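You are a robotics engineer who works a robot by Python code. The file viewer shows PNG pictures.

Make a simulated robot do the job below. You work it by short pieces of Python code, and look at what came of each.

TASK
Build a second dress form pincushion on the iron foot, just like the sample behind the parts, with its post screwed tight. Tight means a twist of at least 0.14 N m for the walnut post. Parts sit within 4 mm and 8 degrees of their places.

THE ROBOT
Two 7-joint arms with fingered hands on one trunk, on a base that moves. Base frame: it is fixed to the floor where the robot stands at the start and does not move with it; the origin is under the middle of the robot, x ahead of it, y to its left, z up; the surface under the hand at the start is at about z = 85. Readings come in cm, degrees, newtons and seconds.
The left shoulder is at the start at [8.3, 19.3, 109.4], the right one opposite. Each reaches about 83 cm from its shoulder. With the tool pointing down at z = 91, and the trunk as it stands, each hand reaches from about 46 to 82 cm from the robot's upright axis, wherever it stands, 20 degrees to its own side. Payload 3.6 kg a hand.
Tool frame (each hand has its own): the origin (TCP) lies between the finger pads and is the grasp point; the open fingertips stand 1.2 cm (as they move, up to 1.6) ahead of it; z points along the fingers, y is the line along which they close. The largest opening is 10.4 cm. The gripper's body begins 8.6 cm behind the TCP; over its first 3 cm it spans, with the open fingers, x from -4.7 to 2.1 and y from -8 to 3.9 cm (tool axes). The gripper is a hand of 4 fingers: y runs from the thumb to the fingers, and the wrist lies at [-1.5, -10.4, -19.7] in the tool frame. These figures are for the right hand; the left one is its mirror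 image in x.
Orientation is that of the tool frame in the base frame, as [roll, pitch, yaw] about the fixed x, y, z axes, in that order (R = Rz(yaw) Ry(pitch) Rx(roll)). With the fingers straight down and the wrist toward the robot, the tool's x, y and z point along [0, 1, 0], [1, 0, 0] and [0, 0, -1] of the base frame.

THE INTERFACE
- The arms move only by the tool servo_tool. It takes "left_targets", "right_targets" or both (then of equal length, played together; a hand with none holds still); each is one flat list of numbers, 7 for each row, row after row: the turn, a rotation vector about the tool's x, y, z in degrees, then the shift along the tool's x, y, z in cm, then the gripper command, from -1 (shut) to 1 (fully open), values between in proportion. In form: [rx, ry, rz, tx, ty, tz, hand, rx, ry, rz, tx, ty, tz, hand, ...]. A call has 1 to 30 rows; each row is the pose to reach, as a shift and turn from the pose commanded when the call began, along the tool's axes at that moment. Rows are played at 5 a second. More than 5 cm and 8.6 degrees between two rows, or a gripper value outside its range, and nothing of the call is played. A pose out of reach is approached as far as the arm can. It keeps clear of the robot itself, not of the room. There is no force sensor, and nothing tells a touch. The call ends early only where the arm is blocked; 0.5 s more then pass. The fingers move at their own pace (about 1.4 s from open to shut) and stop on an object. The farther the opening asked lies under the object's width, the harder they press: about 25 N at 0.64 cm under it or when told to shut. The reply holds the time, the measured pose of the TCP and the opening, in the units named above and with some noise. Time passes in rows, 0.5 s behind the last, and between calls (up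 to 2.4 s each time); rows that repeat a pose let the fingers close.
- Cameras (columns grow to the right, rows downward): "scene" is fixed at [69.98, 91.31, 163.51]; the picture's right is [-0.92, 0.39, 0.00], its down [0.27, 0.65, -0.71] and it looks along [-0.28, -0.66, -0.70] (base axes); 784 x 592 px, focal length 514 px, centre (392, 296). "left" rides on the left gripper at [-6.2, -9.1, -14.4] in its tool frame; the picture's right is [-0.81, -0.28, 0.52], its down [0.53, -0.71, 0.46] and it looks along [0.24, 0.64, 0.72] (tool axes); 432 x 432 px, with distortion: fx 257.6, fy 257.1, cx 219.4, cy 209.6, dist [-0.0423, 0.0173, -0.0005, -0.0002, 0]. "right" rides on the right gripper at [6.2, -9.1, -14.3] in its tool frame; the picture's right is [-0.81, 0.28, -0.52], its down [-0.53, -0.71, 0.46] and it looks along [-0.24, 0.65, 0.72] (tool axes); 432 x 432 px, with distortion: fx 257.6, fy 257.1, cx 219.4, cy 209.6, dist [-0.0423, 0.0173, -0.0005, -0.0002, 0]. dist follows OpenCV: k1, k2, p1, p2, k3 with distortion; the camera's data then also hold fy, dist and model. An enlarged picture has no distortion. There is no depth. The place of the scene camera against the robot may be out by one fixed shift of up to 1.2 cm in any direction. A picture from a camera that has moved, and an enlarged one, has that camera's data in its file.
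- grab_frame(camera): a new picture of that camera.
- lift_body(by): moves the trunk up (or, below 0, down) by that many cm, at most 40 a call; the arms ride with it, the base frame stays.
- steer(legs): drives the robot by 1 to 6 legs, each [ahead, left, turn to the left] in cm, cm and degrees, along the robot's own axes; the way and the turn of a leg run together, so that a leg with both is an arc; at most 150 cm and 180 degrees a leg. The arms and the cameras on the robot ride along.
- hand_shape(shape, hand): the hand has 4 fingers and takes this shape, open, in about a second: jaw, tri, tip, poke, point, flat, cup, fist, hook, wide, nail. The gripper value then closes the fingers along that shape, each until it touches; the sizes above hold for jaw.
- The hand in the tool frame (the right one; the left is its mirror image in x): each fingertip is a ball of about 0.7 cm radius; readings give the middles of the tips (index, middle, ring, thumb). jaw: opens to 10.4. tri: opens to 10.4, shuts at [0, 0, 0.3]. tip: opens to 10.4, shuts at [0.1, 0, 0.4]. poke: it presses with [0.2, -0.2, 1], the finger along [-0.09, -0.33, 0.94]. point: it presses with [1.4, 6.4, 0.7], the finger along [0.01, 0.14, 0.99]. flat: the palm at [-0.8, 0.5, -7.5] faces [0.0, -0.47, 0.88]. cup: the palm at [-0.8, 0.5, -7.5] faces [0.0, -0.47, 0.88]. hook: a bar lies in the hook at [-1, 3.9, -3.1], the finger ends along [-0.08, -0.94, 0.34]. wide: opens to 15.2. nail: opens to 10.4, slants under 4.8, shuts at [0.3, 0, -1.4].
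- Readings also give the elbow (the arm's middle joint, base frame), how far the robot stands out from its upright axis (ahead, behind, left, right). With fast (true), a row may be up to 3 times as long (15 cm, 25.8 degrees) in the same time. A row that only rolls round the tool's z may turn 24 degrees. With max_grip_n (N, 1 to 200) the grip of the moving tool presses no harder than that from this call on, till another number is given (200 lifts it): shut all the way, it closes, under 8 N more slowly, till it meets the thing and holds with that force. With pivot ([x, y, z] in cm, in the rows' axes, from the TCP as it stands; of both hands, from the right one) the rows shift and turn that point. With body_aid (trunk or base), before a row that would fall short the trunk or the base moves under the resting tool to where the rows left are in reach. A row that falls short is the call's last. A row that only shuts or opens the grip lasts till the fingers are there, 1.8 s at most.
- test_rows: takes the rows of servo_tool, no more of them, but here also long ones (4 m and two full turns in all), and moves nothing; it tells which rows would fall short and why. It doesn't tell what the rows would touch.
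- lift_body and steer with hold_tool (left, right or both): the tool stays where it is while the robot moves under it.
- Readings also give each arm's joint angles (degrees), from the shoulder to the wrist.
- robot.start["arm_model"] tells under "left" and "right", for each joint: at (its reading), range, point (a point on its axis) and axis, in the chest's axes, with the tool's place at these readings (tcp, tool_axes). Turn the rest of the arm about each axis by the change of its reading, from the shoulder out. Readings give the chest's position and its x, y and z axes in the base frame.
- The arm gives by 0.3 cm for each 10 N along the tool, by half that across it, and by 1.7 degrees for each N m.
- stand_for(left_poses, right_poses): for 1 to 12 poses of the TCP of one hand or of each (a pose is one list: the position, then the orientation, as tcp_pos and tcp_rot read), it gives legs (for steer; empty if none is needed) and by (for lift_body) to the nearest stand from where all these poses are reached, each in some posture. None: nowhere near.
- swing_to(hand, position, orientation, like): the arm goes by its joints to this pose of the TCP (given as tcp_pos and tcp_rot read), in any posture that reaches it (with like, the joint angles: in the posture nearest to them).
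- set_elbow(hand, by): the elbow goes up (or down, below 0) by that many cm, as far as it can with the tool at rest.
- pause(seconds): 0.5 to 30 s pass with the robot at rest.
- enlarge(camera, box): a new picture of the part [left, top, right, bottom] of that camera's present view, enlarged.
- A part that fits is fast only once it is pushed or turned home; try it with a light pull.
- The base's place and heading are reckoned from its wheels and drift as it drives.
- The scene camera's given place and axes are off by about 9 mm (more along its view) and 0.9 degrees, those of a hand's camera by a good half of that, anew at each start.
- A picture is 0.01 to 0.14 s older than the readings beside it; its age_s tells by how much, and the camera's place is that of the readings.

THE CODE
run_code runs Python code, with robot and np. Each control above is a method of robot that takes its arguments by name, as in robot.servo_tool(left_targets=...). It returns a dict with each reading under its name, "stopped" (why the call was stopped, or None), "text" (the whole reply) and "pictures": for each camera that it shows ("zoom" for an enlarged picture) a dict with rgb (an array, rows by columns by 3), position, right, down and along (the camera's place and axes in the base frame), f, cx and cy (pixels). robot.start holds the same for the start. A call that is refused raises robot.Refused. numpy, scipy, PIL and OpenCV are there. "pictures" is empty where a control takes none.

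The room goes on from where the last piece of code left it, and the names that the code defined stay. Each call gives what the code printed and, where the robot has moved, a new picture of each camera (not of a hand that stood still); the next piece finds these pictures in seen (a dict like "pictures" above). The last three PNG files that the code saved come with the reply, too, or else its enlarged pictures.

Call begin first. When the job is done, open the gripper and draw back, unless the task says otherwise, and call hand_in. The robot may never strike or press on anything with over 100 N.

Request:
begin()

```text
The code runs in /workdir/runs/start0.
time: 0.0
left_tcp_pos: [44.47, 37.45, 111.5]
left_tcp_rot: [-179.9, 0.0, 90.1]
left_gripper_width: 10.36
left_shape: jaw
left_fingertips: [[-0.63, 5.8, 0.32], [1.08, 5.88, 0.43], [2.82, 5.98, -0.01], [0.03, -5.88, 0.18]]
left_joint angles: [100.3, 68.7, -13.4, 110.3, 78.2, -113.2, 26.0]
left_elbow: [20.54, 48.31, 107.42]
right_tcp_pos: [48.43, -2.62, 119.71]
right_tcp_rot: [180.0, 0.0, 90.0]
right_gripper_width: 10.34
right_shape: jaw
right_fingertips: [[0.6, 5.77, 0.25], [-1.07, 5.88, 0.35], [-2.86, 5.85, -0.04], [0.0, -5.91, 0.2]]
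right_joint angles: [150.3, 22.3, -65.9, 95.4, -97.6, 110.9, -110.2]
right_elbow: [34.05, -28.72, 124.29]
trunk travel left (down, up): [-32.5, 21.1]
robot x, y, heading: [-0.05, 0.11, 0.1]
stands out: [56.0, 27.9, 55.5, 35.8]
chest position: [6.58, 0.02, 110.44]
chest axes: [[0.8388, 0.0, -0.5444], [0.0, 1.0, 0.0], [0.5444, 0.0, 0.8388]]
at 0 s; pictures: scene, right, left
```

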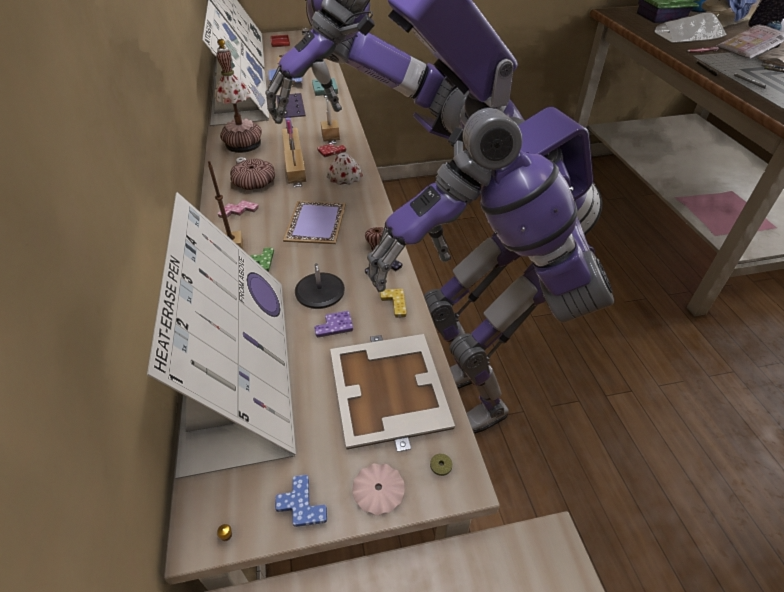

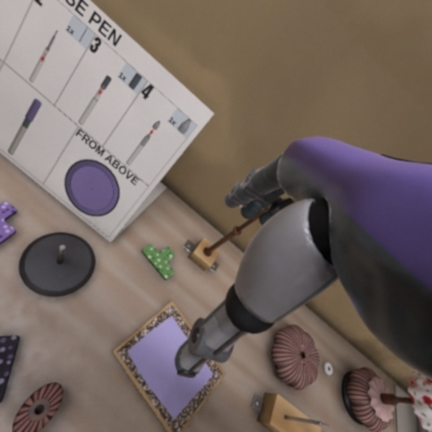

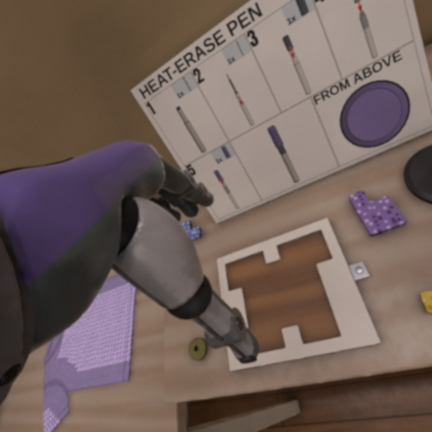

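```python
from PIL import Image
import cv2
def save(p,name,scale=1):
    im=Image.fromarray(p['rgb'])
    if scale!=1: im=im.resize((int(im.width*scale),int(im.height*scale)),Image.LANCZOS)
    im.save(name)
print(robot.start.keys())
for k,v in robot.start['pictures'].items():
    print(k,{a:b for a,b in v.items() if a!='rgb'})
print(robot.start['arm_model'])
r=robot.enlarge(camera='scene',box=[190,20,380,210]); save(r['pictures']['zoom'],'a.png'); print(r['text'])
r=robot.enlarge(camera='scene',box=[190,150,420,340]); save(r['pictures']['zoom'],'b.png')
r=robot.enlarge(camera='scene',box=[190,380,500,590]); save(r['pictures']['zoom'],'c.png')
```

```text
dict_keys(['stopped', 'text', 'time', 'left_tcp_pos', 'left_tcp_rot', 'left_gripper_width', 'left_shape', 'left_fingertips', 'left_joint angles', 'left_elbow', 'right_tcp_pos', 'right_tcp_rot', 'right_gripper_width', 'right_shape', 'right_fingertips', 'right_joint angles', 'right_elbow', 'trunk travel left (down, up)', 'robot x, y, heading', 'stands out', 'chest position', 'chest axes', 'pictures', 'arm_model'])
scene {'position': array([ 69.98,  91.31, 163.51]), 'right': array([-0.9219,  0.3874,  0.    ]), 'down': array([ 0.2715,  0.6461, -0.7133]), 'along': array([-0.2763, -0.6576, -0.7009]), 'f': 514.4, 'cx': 392.0, 'cy': 296.0, 'age_s': 0.094}
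right {'position': array([ 39.26,   3.52, 133.97]), 'right': array([ 0.2752, -0.8102,  0.5175]), 'down': array([-0.713 , -0.5332, -0.4555]), 'along': array([ 0.645 , -0.2436, -0.7243]), 'f': 257.6, 'cx': 219.4, 'cy': 209.6, 'fy': 257.1, 'dist': array([-0.0423,  0.0173, -0.0005, -0.0002,  0.    ]), 'model': 'radial', 'age_s': 0.089}
left {'position': array([ 35.52,  31.27, 125.89]), 'right': array([-0.2762, -0.8101, -0.5172]), 'down': array([-0.7141,  0.5331, -0.4537]), 'along': array([ 0.6432,  0.2441, -0.7257]), 'f': 257.6, 'cx': 219.4, 'cy': 209.6, 'fy': 257.1, 'dist': array([-0.0423,  0.0173, -0.0005, -0.0002,  0.    ]), 'model': 'radial', 'age_s': 0.097}
{'left': {'at': [100.25, 68.74, -13.37, 110.33, 78.16, -113.24, 25.98], 'range': [[-66.0, 170.0], [-23.0, 147.0], [-147.0, 147.0], [2.0, 144.0], [-164.0, 164.0], [-115.0, 115.0], [-172.0, 172.0]], 'point': [[2.0, 12.46, 0.0], [2.0, 19.26, 0.0], [5.34, 27.98, 0.6], [13.24, 48.09, 4.92], [13.45, 46.85, 14.5], [11.74, 38.97, 32.35], [16.91, 38.97, 30.46]], 'axis': [[0.0, -1.0, 0.0], [-0.178, 0.0, 0.984], [-0.3567, -0.932, -0.0645], [0.9334, -0.3527, -0.0662], [0.0874, 0.4024, -0.9113], [-0.1492, -0.8992, -0.4113], [-0.9395, -0.0008, 0.3425]], 'slides': [False, False, False, False, False, False, False], 'tcp': [31.24, 37.49, 21.48], 'tool_axes': [[-0.001, 1.0, -0.0002], [0.839, 0.0009, 0.5442], [0.5442, 0.0003, -0.839]]}, 'right': {'at': [150.27, 22.3, -65.87, 95.4, -97.59, 110.94, -110.24], 'range': [[-66.0, 170.0], [-23.0, 147.0], [-147.0, 147.0], [2.0, 144.0], [-164.0, 164.0], [-115.0, 115.0], [-172.0, 172.0]], 'point': [[2.0, -12.46, 0.0], [2.0, -19.26, 0.0], [6.3, -22.81, 7.52], [15.78, -28.64, 26.53], [14.99, -21.43, 32.93], [10.57, -4.27, 41.26], [15.74, -4.27, 39.38]], 'axis': [[0.0, -1.0, 0.0], [0.8683, 0.0, -0.496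], [0.4589, -0.3795, 0.8034], [-0.8694, -0.3782, 0.3179], [-0.2256, 0.8763, 0.4257], [-0.3209, 0.3457, -0.8818], [0.9397, 0.0001, -0.3419]], 'slides': [False, False, False, False, False, False, False], 'tcp': [30.07, -2.77, 30.41], 'tool_axes': [[-0.0002, 1.0, -0.0001], [0.8386, 0.0002, 0.5447], [0.5447, 0.0, -0.8386]]}}
3.12 times; it has an f, cx and cy of its own
at 0 s; pictures: a.png, b.png, c.png
```

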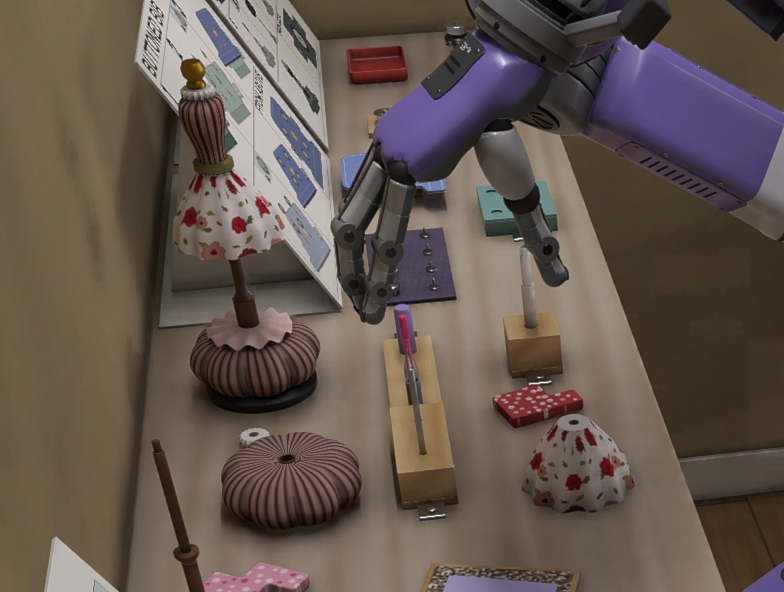

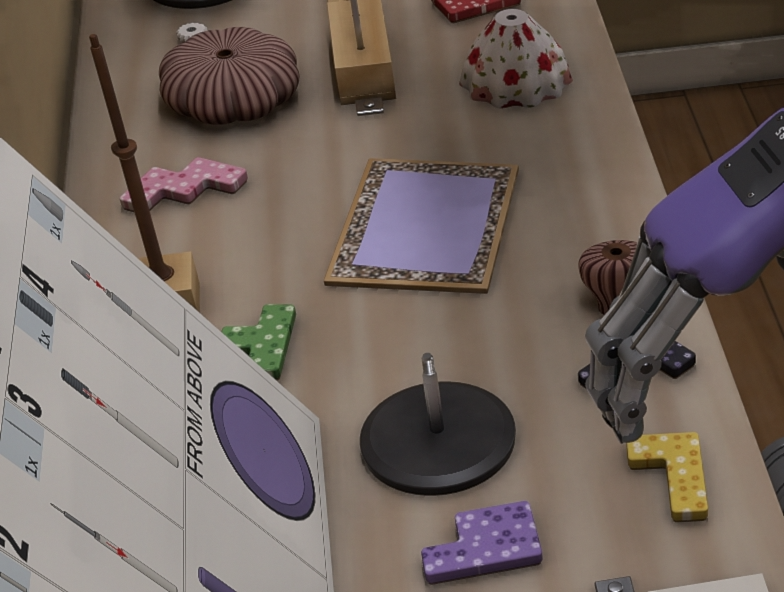

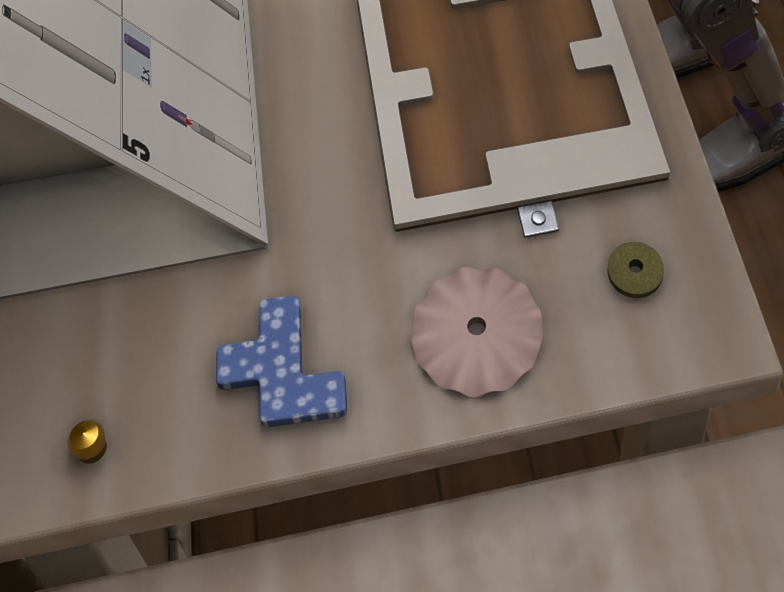

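```python
r=robot.enlarge(camera='scene',box=[170,30,302,130]); save(r['pictures']['zoom'],'a.png'); print(r['text'])
r=robot.enlarge(camera='scene',box=[180,100,312,200]); save(r['pictures']['zoom'],'b.png')
r=robot.enlarge(camera='scene',box=[280,215,412,315]); save(r['pictures']['zoom'],'c.png')
```

```text
5.92 times; it has an f, cx and cy of its own
at 0 s; pictures: a.png, b.png, c.png
```

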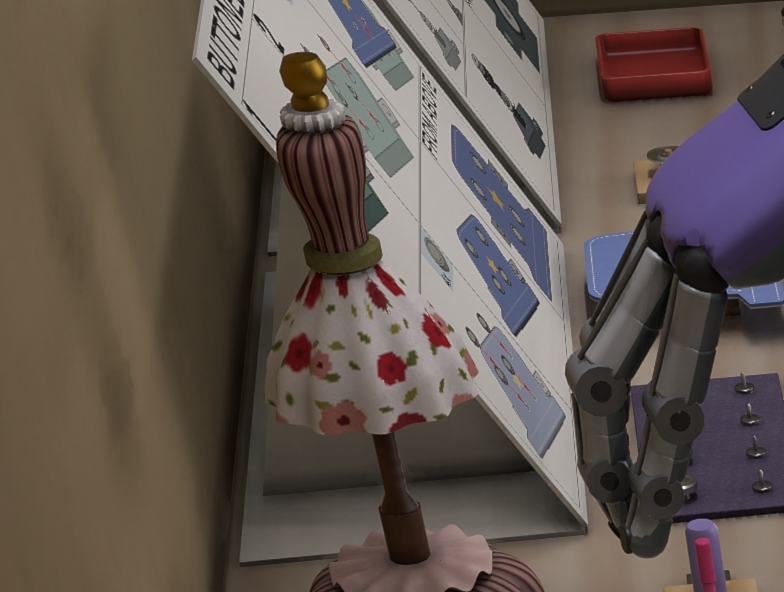

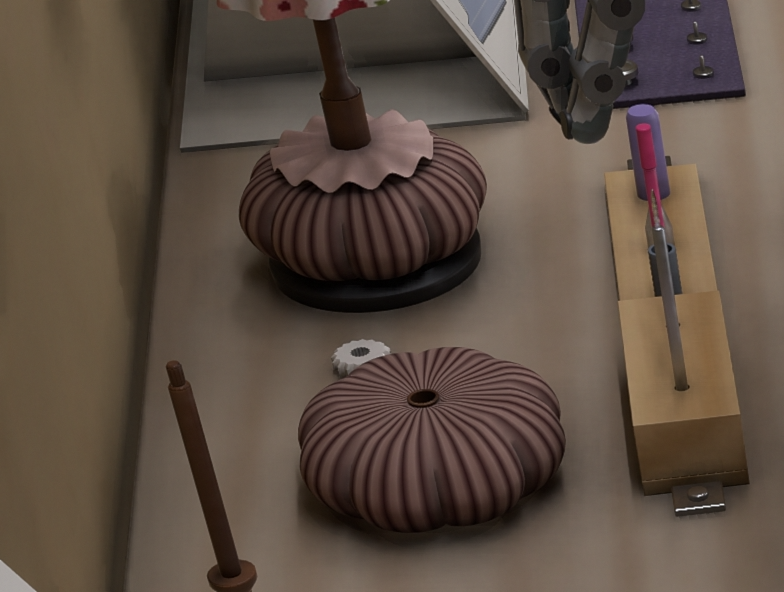

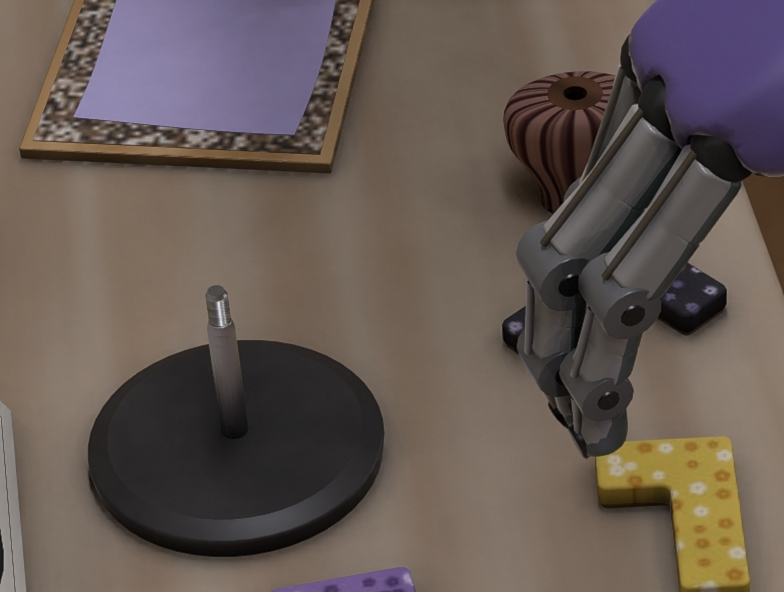

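```python
from scipy.spatial.transform import Rotation as Rot
np.set_printoptions(precision=2,suppress=True)
def ray(p,u,v):
    if 'dist' in p and p['dist'] is not None:
        K=np.array([[p['f'],0,p['cx']],[0,p.get('fy',p['f']),p['cy']],[0,0,1]])
        x,y=cv2.undistortPoints(np.array([[[u,v]]],float),K,np.array(p['dist'],float))[0,0]
    else:
        x=(u-p['cx'])/p['f']; y=(v-p['cy'])/p.get('fy',p['f'])
    d=np.array(p['along'])+x*np.array(p['right'])+y*np.array(p['down'])
    return np.array(p['position'],float),d/np.linalg.norm(d)
def onz(p,u,v,z):
    o,d=ray(p,u,v); return o+d*(z-o[2])/d[2]
def proj(p,X):
    X=np.array(X,float)-p['position']
    x=X@p['right']/(X@p['along']); y=X@p['down']/(X@p['along'])
    if 'dist' in p and p['dist'] is not None:
        k1,k2,p1,p2,k3=p['dist']; r2=x*x+y*y; k=1+k1*r2+k2*r2*r2+k3*r2**3
        x,y=x*k+2*p1*x*y+p2*(r2+2*x*x), y*k+p1*(r2+2*y*y)+2*p2*x*y
    return np.array([p['cx']+p['f']*x,p['cy']+p.get('fy',p['f'])*y]).T
def tri(rays):
    A=np.zeros((3,3));b=np.zeros(3)
    for o,d in rays:
        M=np.eye(3)-np.outer(d,d);A+=M;b+=M@o
    X=np.linalg.solve(A,b)
    return X,[float(np.linalg.norm(np.cross(X-o,d))) for o,d in rays]
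S=robot.start['pictures']['scene'];R0=robot.start['pictures']['right'];L0=robot.start['pictures']['left']
for n,(u,v,z) in dict(foot=(319.5,288,86),cushion=(252,167,89),collar=(241,160,85.5),frill=(378.5,487,86),belt=(441,463,85.7),knob=(224,532,86.5),skirt=(344,172,85),bodice=(376,246,85),postblock=(237,238,88),sample=(243,142,85),tableFL=(498,507,85),tableBL=(166,578,85),edge=(385,190,85)).items():
    print(n,onz(S,u,v,z))
print(tri([ray(S,316.6,264),ray(R0,62,247)]))
print(tri([ray(S,441,463),ray(L0,198,348)]))
print(tri([ray(S,252,167),ray(R0,298,354)]))
print(tri([ray(S,376.5,230.7),ray(R0,39,409)]))
print(tri([ray(S,241,159.5),ray(R0,329,369)]))
```

```text
foot [53.06 10.15 86.  ]
cushion [ 56.64 -40.73  89.  ]
collar [ 58.19 -52.15  85.5 ]
frill [57.84 56.97 86.  ]
belt [46.95 57.02 85.7 ]
knob [81.17 54.78 86.5 ]
skirt [ 32.02 -34.78  85.  ]
bodice [35.92  0.26 85.  ]
postblock [ 66.44 -11.79  88.  ]
sample [ 55.39 -63.86  85.  ]
tableFL [41.93 66.6  85.  ]
tableBL [89.94 57.26 85.  ]
edge [ 24.67 -21.51  85.  ]
(array([52.94, 10.15, 92.87]), [0.04190096187514212, 0.0419009618751408])
(array([47.23, 57.13, 86.14]), [0.17141332977579127, 0.17141332977579515])
(array([ 56.72, -39.56,  89.61]), [0.052444599173140795, 0.052444599173159676])
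(array([35.76,  0.88, 90.02]), [0.15257918607634455, 0.15257918607635285])
(array([ 58.27, -53.55,  85.3 ]), [0.41926870214034145, 0.4192687021403604])
at 0 s; pictures: none, as the robot has not moved
```

```python
import time
ST={'r':robot.start}
GR={'left':1.0,'right':1.0}
def upd(r):
    if 'left_tcp_pos' in r: ST['r']=r
    return r
def pose(h):
    r=ST['r']; return np.array(r[h+'_tcp_pos'],float),Rot.from_euler('xyz',r[h+'_tcp_rot'],degrees=True)
def zoom(cam,box,name=None):
    r=robot.enlarge(camera=cam,box=[float(b) for b in box]); p=r['pictures']['zoom']
    if name: save(p,name)
    return p
r=robot.enlarge(camera='right',box=[170,170,310,310]); save(r['pictures']['zoom'],'a.png',1.5); print(r.keys(), {a:b for a,b in r['pictures']['zoom'].items() if a!='rgb'}, r['pictures']['zoom']['rgb'].shape)
p=zoom('right',[260,300,432,432]); save(p,'b.png',1.5)
p=zoom('scene',[180,150,312,270],'c.png')
for uv in [(570,513),(604,590),(262,573)]: print(onz(S,*uv,85))
```

```text
dict_keys(['stopped', 'text', '3.05 times; it has an f, cx and cy of its own', 'pictures']) {'position': array([ 39.26,   3.52, 133.97]), 'right': array([ 0.28, -0.81,  0.52]), 'down': array([-0.71, -0.53, -0.46]), 'along': array([ 0.65, -0.24, -0.72]), 'f': 786.0, 'cx': 152.1, 'cy': 121.5, 'age_s': 0.089} (432, 432, 3)
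[32.3  71.64 85.  ]
[34.49 82.2  85.  ]
[77.42 61.82 85.  ]
at 0 s; pictures: a.png, b.png, c.png
```

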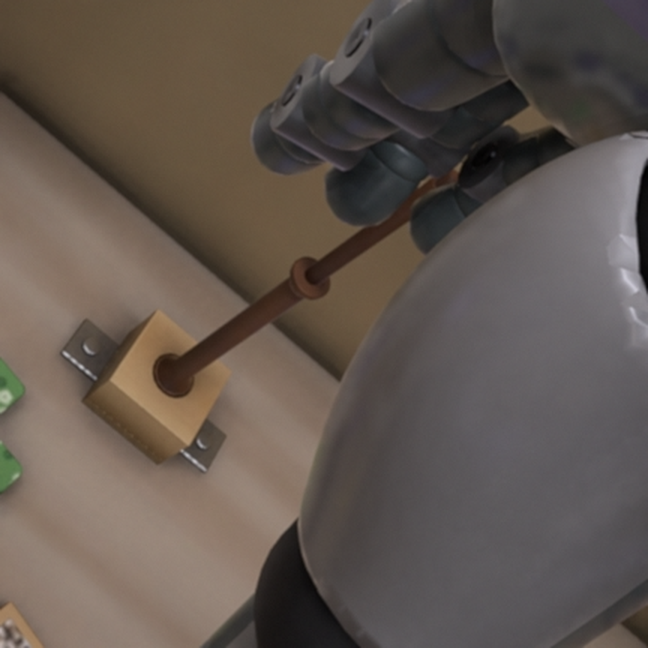

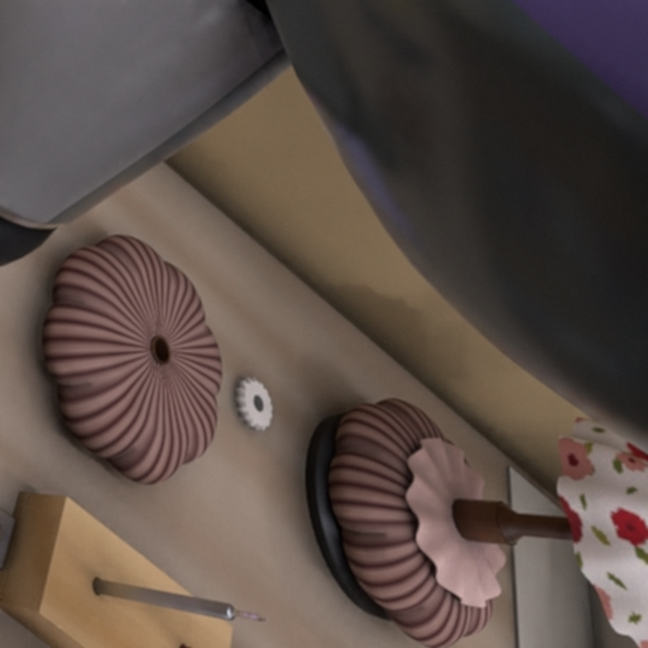

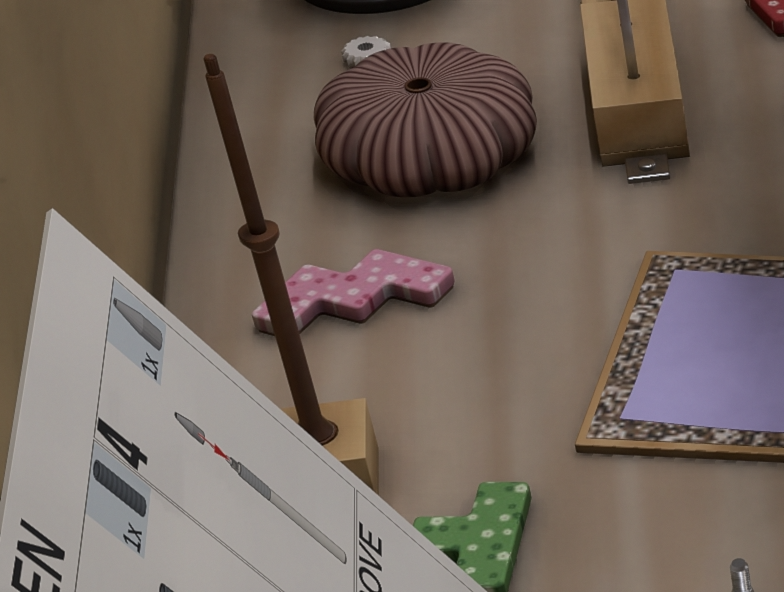

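```python
def onaxis(p,u,v,xy):
    o,d=ray(p,u,v); t=((np.array(xy[:2])-o[:2])@d[:2])/(d[:2]@d[:2]); X=o+t*d
    return X,t
Zs=p
Zr=zoom('right',[170,170,310,310])
print('post base',tri([ray(Zs,322,431),ray(Zr,174/1.5,375/1.5)]))
X,_=tri([ray(Zs,258.5,233),ray(Zr,311/1.5,278/1.5)]);print('collar',X,_)
for n,uv in dict(top=(211,57),shoulder=(214,74),collar=(258.5,233),base=(322,431)).items():
    Y,t=onaxis(Zs,*uv,X); print(n,Y,t,'mm/px',10*t/Zs['f'])
Za=zoom('scene',[170,30,302,130]);Zb=zoom('scene',[180,100,312,200]);Zc=zoom('scene',[280,215,412,315])
Zr2=zoom('right',[260,300,432,432])
Xs,e=tri([ray(Zb,349,140),ray(Zr2,462/1.5,520/1.5)]);print('sample',Xs,e)
for n,(P,uv) in dict(knobtop=(Za,(302,56)),knobbase=(Za,(311,103)),collar=(Za,(312,112)),belt=(Za,(342,246)),bosstop=(Zb,(342,93)),bossbot=(Zb,(349,140))).items():
    Y,t=onaxis(P,*uv,Xs); print(n,Y,t,'mm/px',10*t/P['f'])
for n,uv in dict(top=(217,291),sh=(221,323),bot=(234,431)).items():
    Y,t=onaxis(Zc,*uv,[52.94,10.15]); print(n,Y,t,'mm/px',10*t/Zc['f'])
```

```text
post base (array([ 67.71, -12.66,  88.14]), [0.2753554839850757, 0.2753554839850969])
collar [ 68.01 -12.76  99.34] [0.1918430894369377, 0.19184308943695674]
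top [ 67.84 -12.75 107.98] 117.97414070495144 mm/px 0.4648494452301172
shoulder [ 67.9  -12.75 107.18] 118.35110346968223 mm/px 0.4663347786346279
collar [ 67.89 -12.75  99.16] 122.37122411334288 mm/px 0.4821751216097674
base [ 67.52 -12.75  87.83] 128.6903011350175 mm/px 0.5070739632570925
sample [ 55.6  -64.12  91.35] [0.39296769142970445, 0.39296769142975196]
knobtop [ 55.28 -64.09 115.13] 163.41737191684498 mm/px 0.5366039663651573
knobbase [ 55.34 -64.09 113.08] 164.03618946384972 mm/px 0.5386359409727777
collar [ 55.38 -64.1  112.68] 164.15784834789235 mm/px 0.5390354250603939
belt [ 55.36 -64.1  106.56] 166.15715637125885 mm/px 0.5456004346596797
bosstop [ 55.27 -64.09  93.46] 171.08797132942902 mm/px 0.561791460331743
bossbot [ 55.44 -64.1   90.96] 172.12899666414413 mm/px 0.565209813699823
top [53.01 10.13 92.85] 108.94967592319995 mm/px 0.3577516120154986
sh [53.03 10.13 91.34] 109.93278043541795 mm/px 0.3609797742018058
bot [53.09 10.12 86.04] 113.4871542105233 mm/px 0.3726510613072939
at 0 s; pictures: 013_zoom.png, 014_zoom.png, 015_zoom.png
```

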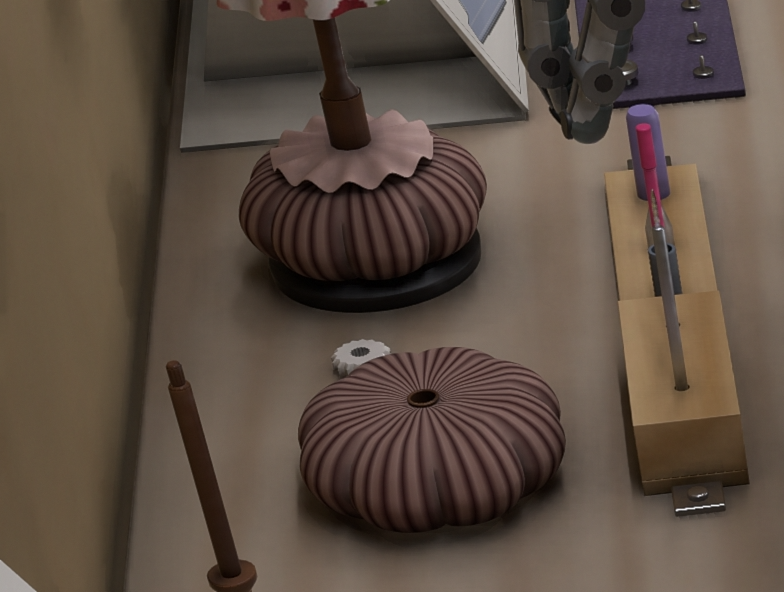

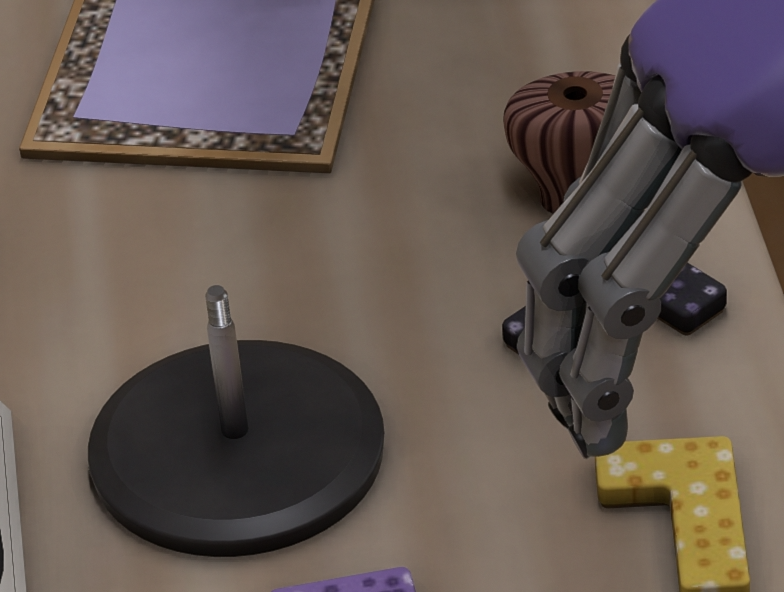

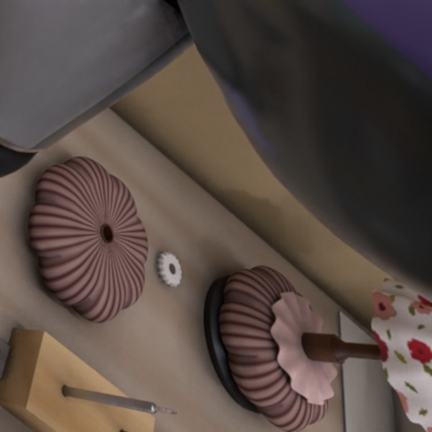

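```python
from scipy.optimize import least_squares
AM=robot.start['arm_model']
def fk(h,q,full=False):
    m=AM[h]; R=np.eye(3); t=np.zeros(3); pts=[]
    for i in range(7):
        a=np.array(m['axis'][i]);a=a/np.linalg.norm(a);p=np.array(m['point'][i])
        pts.append(R@p+t)
        Ri=Rot.from_rotvec(a*np.radians(q[i]-m['at'][i])).as_matrix()
        t=R@(p-Ri@p)+t; R=R@Ri
    P=R@np.array(m['tcp'])+t; RR=R@np.array(m['tool_axes']).T
    return (P,RR,pts) if full else (P,RR)
def chest(r=None):
    r=r or ST['r']; return np.array(r['chest position']),np.array(r['chest axes']).T
def ik(h,pos,R,q0=None,ch=None,w=0.002):
    c,C=ch or chest(); q0=np.array(ST['r'][h+'_joint angles'] if q0 is None else q0,float)
    pl=C.T@(np.array(pos)-c); Rl=C.T@R.as_matrix(); rg=np.array(AM[h]['range'])
    def f(q):
        P,RR=fk(h,q); return np.r_[P-pl,20*Rot.from_matrix(RR@Rl.T).as_rotvec(),w*(q-q0)]
    s=least_squares(f,np.clip(q0,rg[:,0]+1.1,rg[:,1]-1.1),bounds=(rg[:,0]+1,rg[:,1]-1),max_nfev=60)
    return s.x,np.linalg.norm(s.fun[:6])
c,C=chest()
for h in ['left','right']:
    P,RR=fk(h,ST['r'][h+'_joint angles']); print(c+C@P,Rot.from_matrix(C@RR).as_euler('xyz',degrees=True))
def Rd(yaw=0,tilt=0,pitch=0):
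    # fingers down; yaw: heading of tool y (deg, left positive); tilt: about tool y; pitch: about tool x
    return Rot.from_euler('z',yaw,degrees=True)*Rot.from_euler('xyz',[180,0,90],degrees=True)*Rot.from_euler('y',tilt,degrees=True)*Rot.from_euler('x',pitch,degrees=True)
def mkrows(h,wps,step=3.0,ang=6.0,start=None):
    p0,Q0=start or pose(h); out=[]; p,Q=p0,Q0
    for (p1,Q1) in wps:
        p1=np.array(p if p1 is None else p1,float); Q1=Q if Q1 is None else Q1
        rv=(Q.inv()*Q1).as_rotvec(); n=int(max(1,np.ceil(np.linalg.norm(p1-p)/step),np.ceil(np.degrees(np.linalg.norm(rv))/ang)))
        for i in range(1,n+1): out.append((p+(p1-p)*i/n,Q*Rot.from_rotvec(rv*i/n)))
        p,Q=p1,Q1
    return out
def flat(lst,base,g):
    p0,Q0=base; o=[]
    for p,Q in lst: o+=list((Q0.inv()*Q).as_rotvec(degrees=True))+list(Q0.inv().apply(p-p0))+[g]
    return [float(x) for x in o]
def show(h):
    r=ST['r']; print(h,r[h+'_tcp_pos'],r[h+'_tcp_rot'],'w',r[h+'_gripper_width'],'q',r[h+'_joint angles'],'stop',r['stopped'])
def play(h,lst,g=None,quiet=False,base=None,**kw):
    if g is not None: GR[h]=g
    base=base or pose(h)
    for i in range(0,len(lst),30):
        ch=lst[i:i+30]
        r=upd(robot.servo_tool(**{h+'_targets':flat(ch,base,GR[h])},**kw)); base=ch[-1]
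        err=np.linalg.norm(pose(h)[0]-base[0])
        if r['stopped'] or err>1.0:
            print('!!',r['stopped'],'err',err,r['text'][:500]); r['bad']=True; break
    if not quiet: show(h)
    return r
def go(h,pos=None,Q=None,g=None,step=3.0,ang=6.0,via=(),quiet=False,**kw):
    return play(h,mkrows(h,list(via)+[(pos,Q)],step,ang),g,quiet,**kw)
def rel(h,d,g=None,step=2.0,**kw):
    return go(h,pose(h)[0]+np.array(d,float),None,g,step,**kw)
def grip(h,g,n=2,**kw):
    GR[h]=g; r=upd(robot.servo_tool(**{h+'_targets':[0,0,0,0,0,0,float(g)]*n},**kw)); print('w',r[h+'_gripper_width'],r[h+'_fingertips'],r['stopped']); return r
def test(h,wps,step=8,ang=15):
    l=mkrows(h,wps,step,ang); r=robot.test_rows(**{h+'_targets':flat(l[:30],pose(h),GR[h])}); print(len(l),r['text']); return r
print('board TR',tri([ray(S,177,193),ray(R0,214,114)]),'BR',tri([ray(S,278,280),ray(R0,110,242)]))
print('board TL',tri([ray(S,149,374),ray(L0,131,92)]),'BL',tri([ray(S,295,454),ray(L0,217,223)]))
test('right',[([48,-8,112],Rd(30))])
test('right',[([48,-8,112],Rd(-40))])
test('right',[([48,-8,110],Rd(-40,-45))])
print(Rd(0,30).as_matrix())
```

```text
[ 44.5   37.47 111.47] [179.98   0.05  90.  ]
[ 48.37  -2.74 119.59] [179.94  -0.03  89.99]
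board TR (array([ 75.16,   2.5 , 111.42]), [0.1431952893817634, 0.14319528938175666]) BR (array([60.44,  5.  , 86.43]), [0.5025214380515993, 0.5025214380515945])
board TL (array([ 82.85,  43.47, 111.15]), [0.17910596917375513, 0.17910596917376212]) BL (array([68.36, 46.33, 85.74]), [0.01659115757000382, 0.016591157570001402])
3 every row is in reach
right fingertips at the last pose, as now bent (base frame): [[52.7, -4.7, 111.6], [53.6, -6.2, 111.5], [54.5, -7.6, 111.9], [42.8, -11.1, 111.7]]
3 every row is in reach
right fingertips at the last pose, as now bent (base frame): [[52.8, -11.4, 111.6], [51.8, -12.8, 111.5], [50.7, -14.1, 111.9], [43.4, -4.4, 111.7]]
4 every row is in reach
right fingertips at the last pose, as now bent (base frame): [[52.5, -11.7, 109.3], [51.8, -12.8, 110.4], [51.2, -13.5, 111.9], [43.3, -4.5, 109.8]]
[[ 0.    1.    0.  ]
 [ 0.87 -0.    0.5 ]
 [ 0.5   0.   -0.87]]
at 0 s; pictures: scene
```

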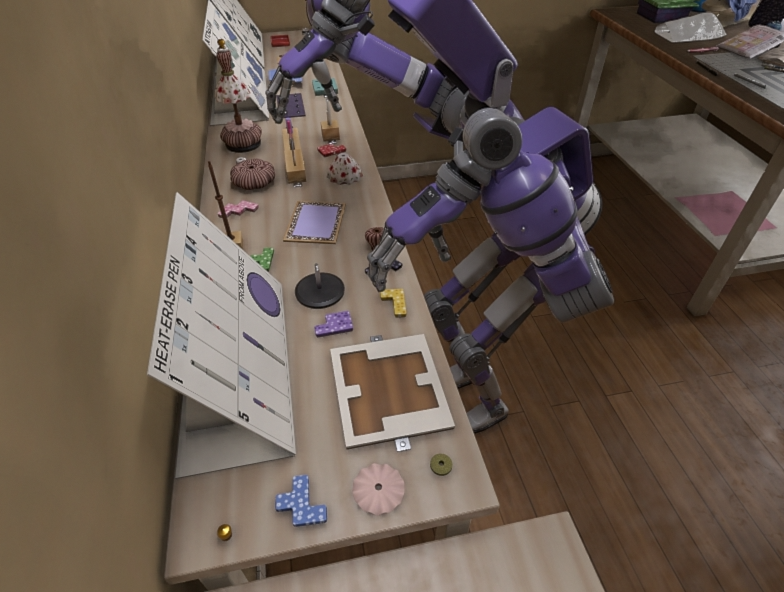

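```python
import os,glob
sift=cv2.SIFT_create(nfeatures=1500,contrastThreshold=0.02)
VIEWS=[]
def feats(cam,boxes):
    xs=[];ds=[];P=None
    for b in boxes:
        p=zoom(cam,b);P=p
        g=cv2.cvtColor(p['rgb'],cv2.COLOR_RGB2GRAY)
        k,d=sift.detectAndCompute(g,None)
        if d is None: continue
        uv=np.array([q.pt for q in k])
        xs.append((uv+0.25-[p['cx'],p['cy']])/p['f']);ds.append(d)
    return np.vstack(xs),np.vstack(ds),P
def camR(p): 
    return Rot.from_matrix(np.array([p['right'],p['down'],p['along']]).T)
def addview(h):
    bx=[[a,b,a+144,b+144] for a in (0,144,288) for b in (0,144,288)]
    x,d,P=feats(h,bx)
    VIEWS.append(dict(cam=h,x=x,d=d,pos=np.array(P['position']),R=camR(P),tool=pose(h)))
    print('view',len(VIEWS),len(x))
addview('right');addview('left')
ims=[]
for pos,Q in [([48,-8,113],Rd(30)),([46,-8,113],Rd(-25)),([46,-2,106],Rd(0,30))]:
    r=go('right',pos,Q); upd(robot.pause(seconds=0.6)); addview('right')
    ims.append(robot.grab_frame(camera='right')['pictures']['right']['rgb'])
Image.fromarray(np.hstack(ims)).save('a.png')
```

```text
view 1 2306
view 2 2947
right [48.02, -8.2, 113.03] [179.8, 0.3, 120.1] w 10.34 q [136.9, 41.2, -61.3, 110.0, -91.2, 93.6, -139.7] stop None
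view 3 2222
right [46.03, -7.98, 112.92] [-180.0, 0.0, 64.8] w 10.34 q [154.6, 30.3, -80.3, 111.1, -91.6, 113.2, -79.4] stop None
view 4 1851
right [45.83, -1.74, 105.88] [179.8, -30.0, 90.2] w 10.34 q [133.7, 47.9, -73.5, 130.0, -104.5, 74.2, -83.6] stop None
view 5 2433
at 8 s; pictures: scene, right, a.png
```

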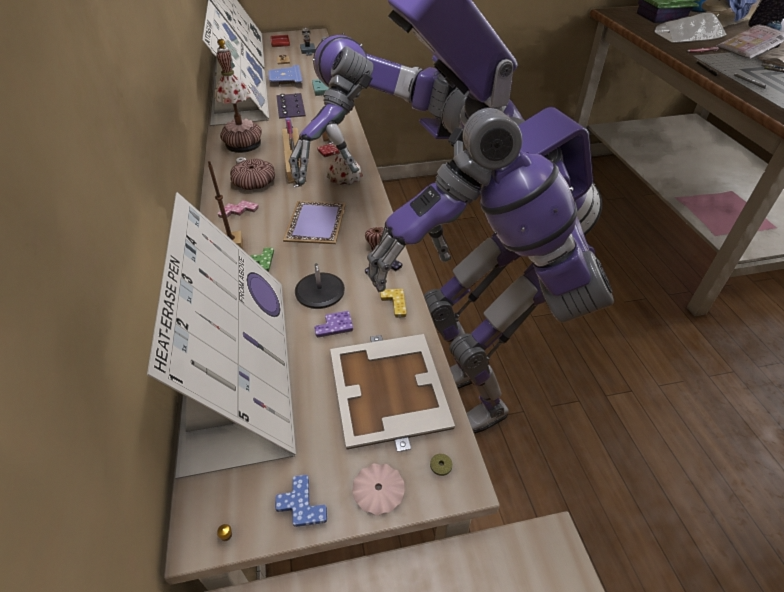

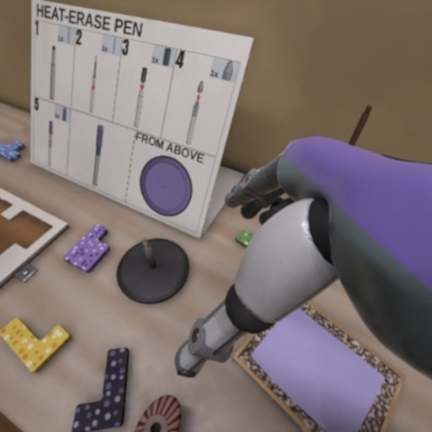

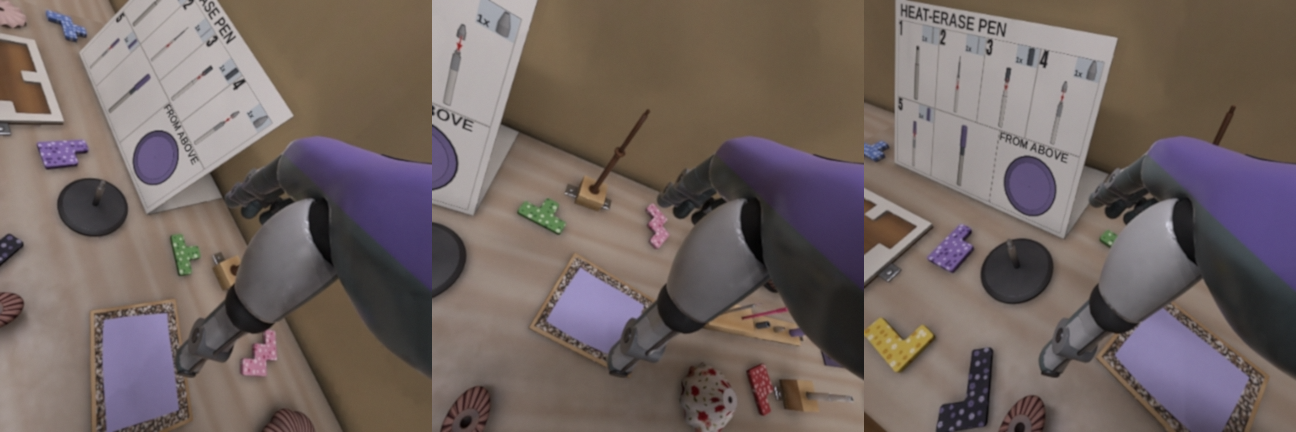

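```python
def lookposes(h,L):
    ims=[]
    for pos,Q in L:
        r=go(h,pos,Q)
        if r.get('bad'): break
        upd(robot.pause(seconds=0.6)); addview(h)
        ims.append(robot.grab_frame(camera=h)['pictures'][h]['rgb'])
    return ims
ims=lookposes('right',[([50,-4,104],Rd(-15,55)),([50,-8,106],Rd(50,20,-10)),([50,-15,108],Rd(70,0)),([50,-8,106],Rd(0,10,20)),([45,-25,114],Rd(0,30))])
Image.fromarray(np.hstack(ims[:4])).save('a.png')
ims=lookposes('left',[([48,30,110],Rd(-30,0)),([48,22,106],Rd(0,-30)),([50,20,104],Rd(15,-55)),([50,22,107],Rd(-50,-20,-10)),([50,26,108],Rd(-70,0)),([50,24,106],Rd(0,-10,20)),([50,40,112],Rd(30,-10))])
Image.fromarray(np.vstack([np.hstack(ims[:3]),np.hstack(ims[-3:])])).save('b.png')
```

```text
right [50.11, -4.29, 104.01] [-179.9, -55.0, 75.2] w 10.37 q [116.4, 59.9, -71.5, 136.4, -130.0, 57.5, -58.9] stop None
view 6 1670
right [49.99, -7.87, 106.08] [170.0, -20.1, 139.8] w 10.37 q [126.1, 54.4, -70.1, 106.1, -69.4, 62.2, -168.3] stop None
view 7 2719
!! None err 5.034093761542389 time: 14.2
left_tcp_pos: [44.48, 37.44, 111.49]
left_tcp_rot: [-179.9, 0.0, 90.0]
left_gripper_width: 10.36
left_shape: jaw
left_fingertips: [[-0.63, 5.8, 0.32], [1.08, 5.88, 0.43], [2.82, 5.98, -0.01], [0.03, -5.88, 0.18]]
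left_joint angles: [100.1, 68.8, -13.4, 110.4, 78.2, -113.2, 26.0]
left_elbow: [20.31, 48.21, 107.42]
right_tcp_pos: [49.81, -10.18, 106.56]
right_tcp_rot: [172.0, -13.9, 145.5]
right_gripper_width: 10.37
right_shape: jaw
right_fingertips: [[0.6, 5.77, 0.25], [-1.07, 5.88, 0.
right [49.81, -10.18, 106.56] [172.0, -13.9, 145.5] w 10.37 q [103.2, 40.2, -32.1, 103.0, -85.3, 90.9, -172.7] stop None
left [48.19, 30.01, 110.02] [-179.9, -0.1, 60.1] w 10.36 q [108.5, 62.8, -27.5, 104.5, 89.8, -102.9, 7.4] stop None
view 8 1880
left [47.79, 22.02, 106.04] [-179.9, 30.0, 89.7] w 10.36 q [89.8, 68.7, -21.7, 120.5, 89.0, -82.1, 54.8] stop None
view 9 1866
left [50.19, 19.94, 103.9] [-179.7, 55.3, 105.2] w 10.36 q [58.8, 80.8, -11.2, 128.6, 80.8, -44.9, 80.4] stop None
view 10 1876
left [49.74, 22.06, 107.09] [170.0, 19.8, 39.8] w 10.36 q [97.0, 54.7, -23.8, 95.9, 105.7, -92.1, -2.2] stop None
view 11 2482
left [50.11, 25.99, 108.14] [-179.8, 0.0, 20.0] w 10.36 q [111.9, 53.6, -35.5, 88.7, 104.2, -104.4, -29.6] stop None
view 12 2171
left [50.04, 23.96, 105.96] [-160.1, 9.8, 90.0] w 10.36 q [123.1, 55.3, -55.0, 98.0, 90.2, -105.6, 43.6] stop None
view 13 1722
left [49.99, 40.02, 111.99] [179.8, 10.4, 119.7] w 10.36 q [124.7, 73.9, -49.6, 102.9, 72.9, -102.0, 53.4] stop None
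view 14 1381
at 32 s; pictures: scene, right, left, a.png, b.png
```

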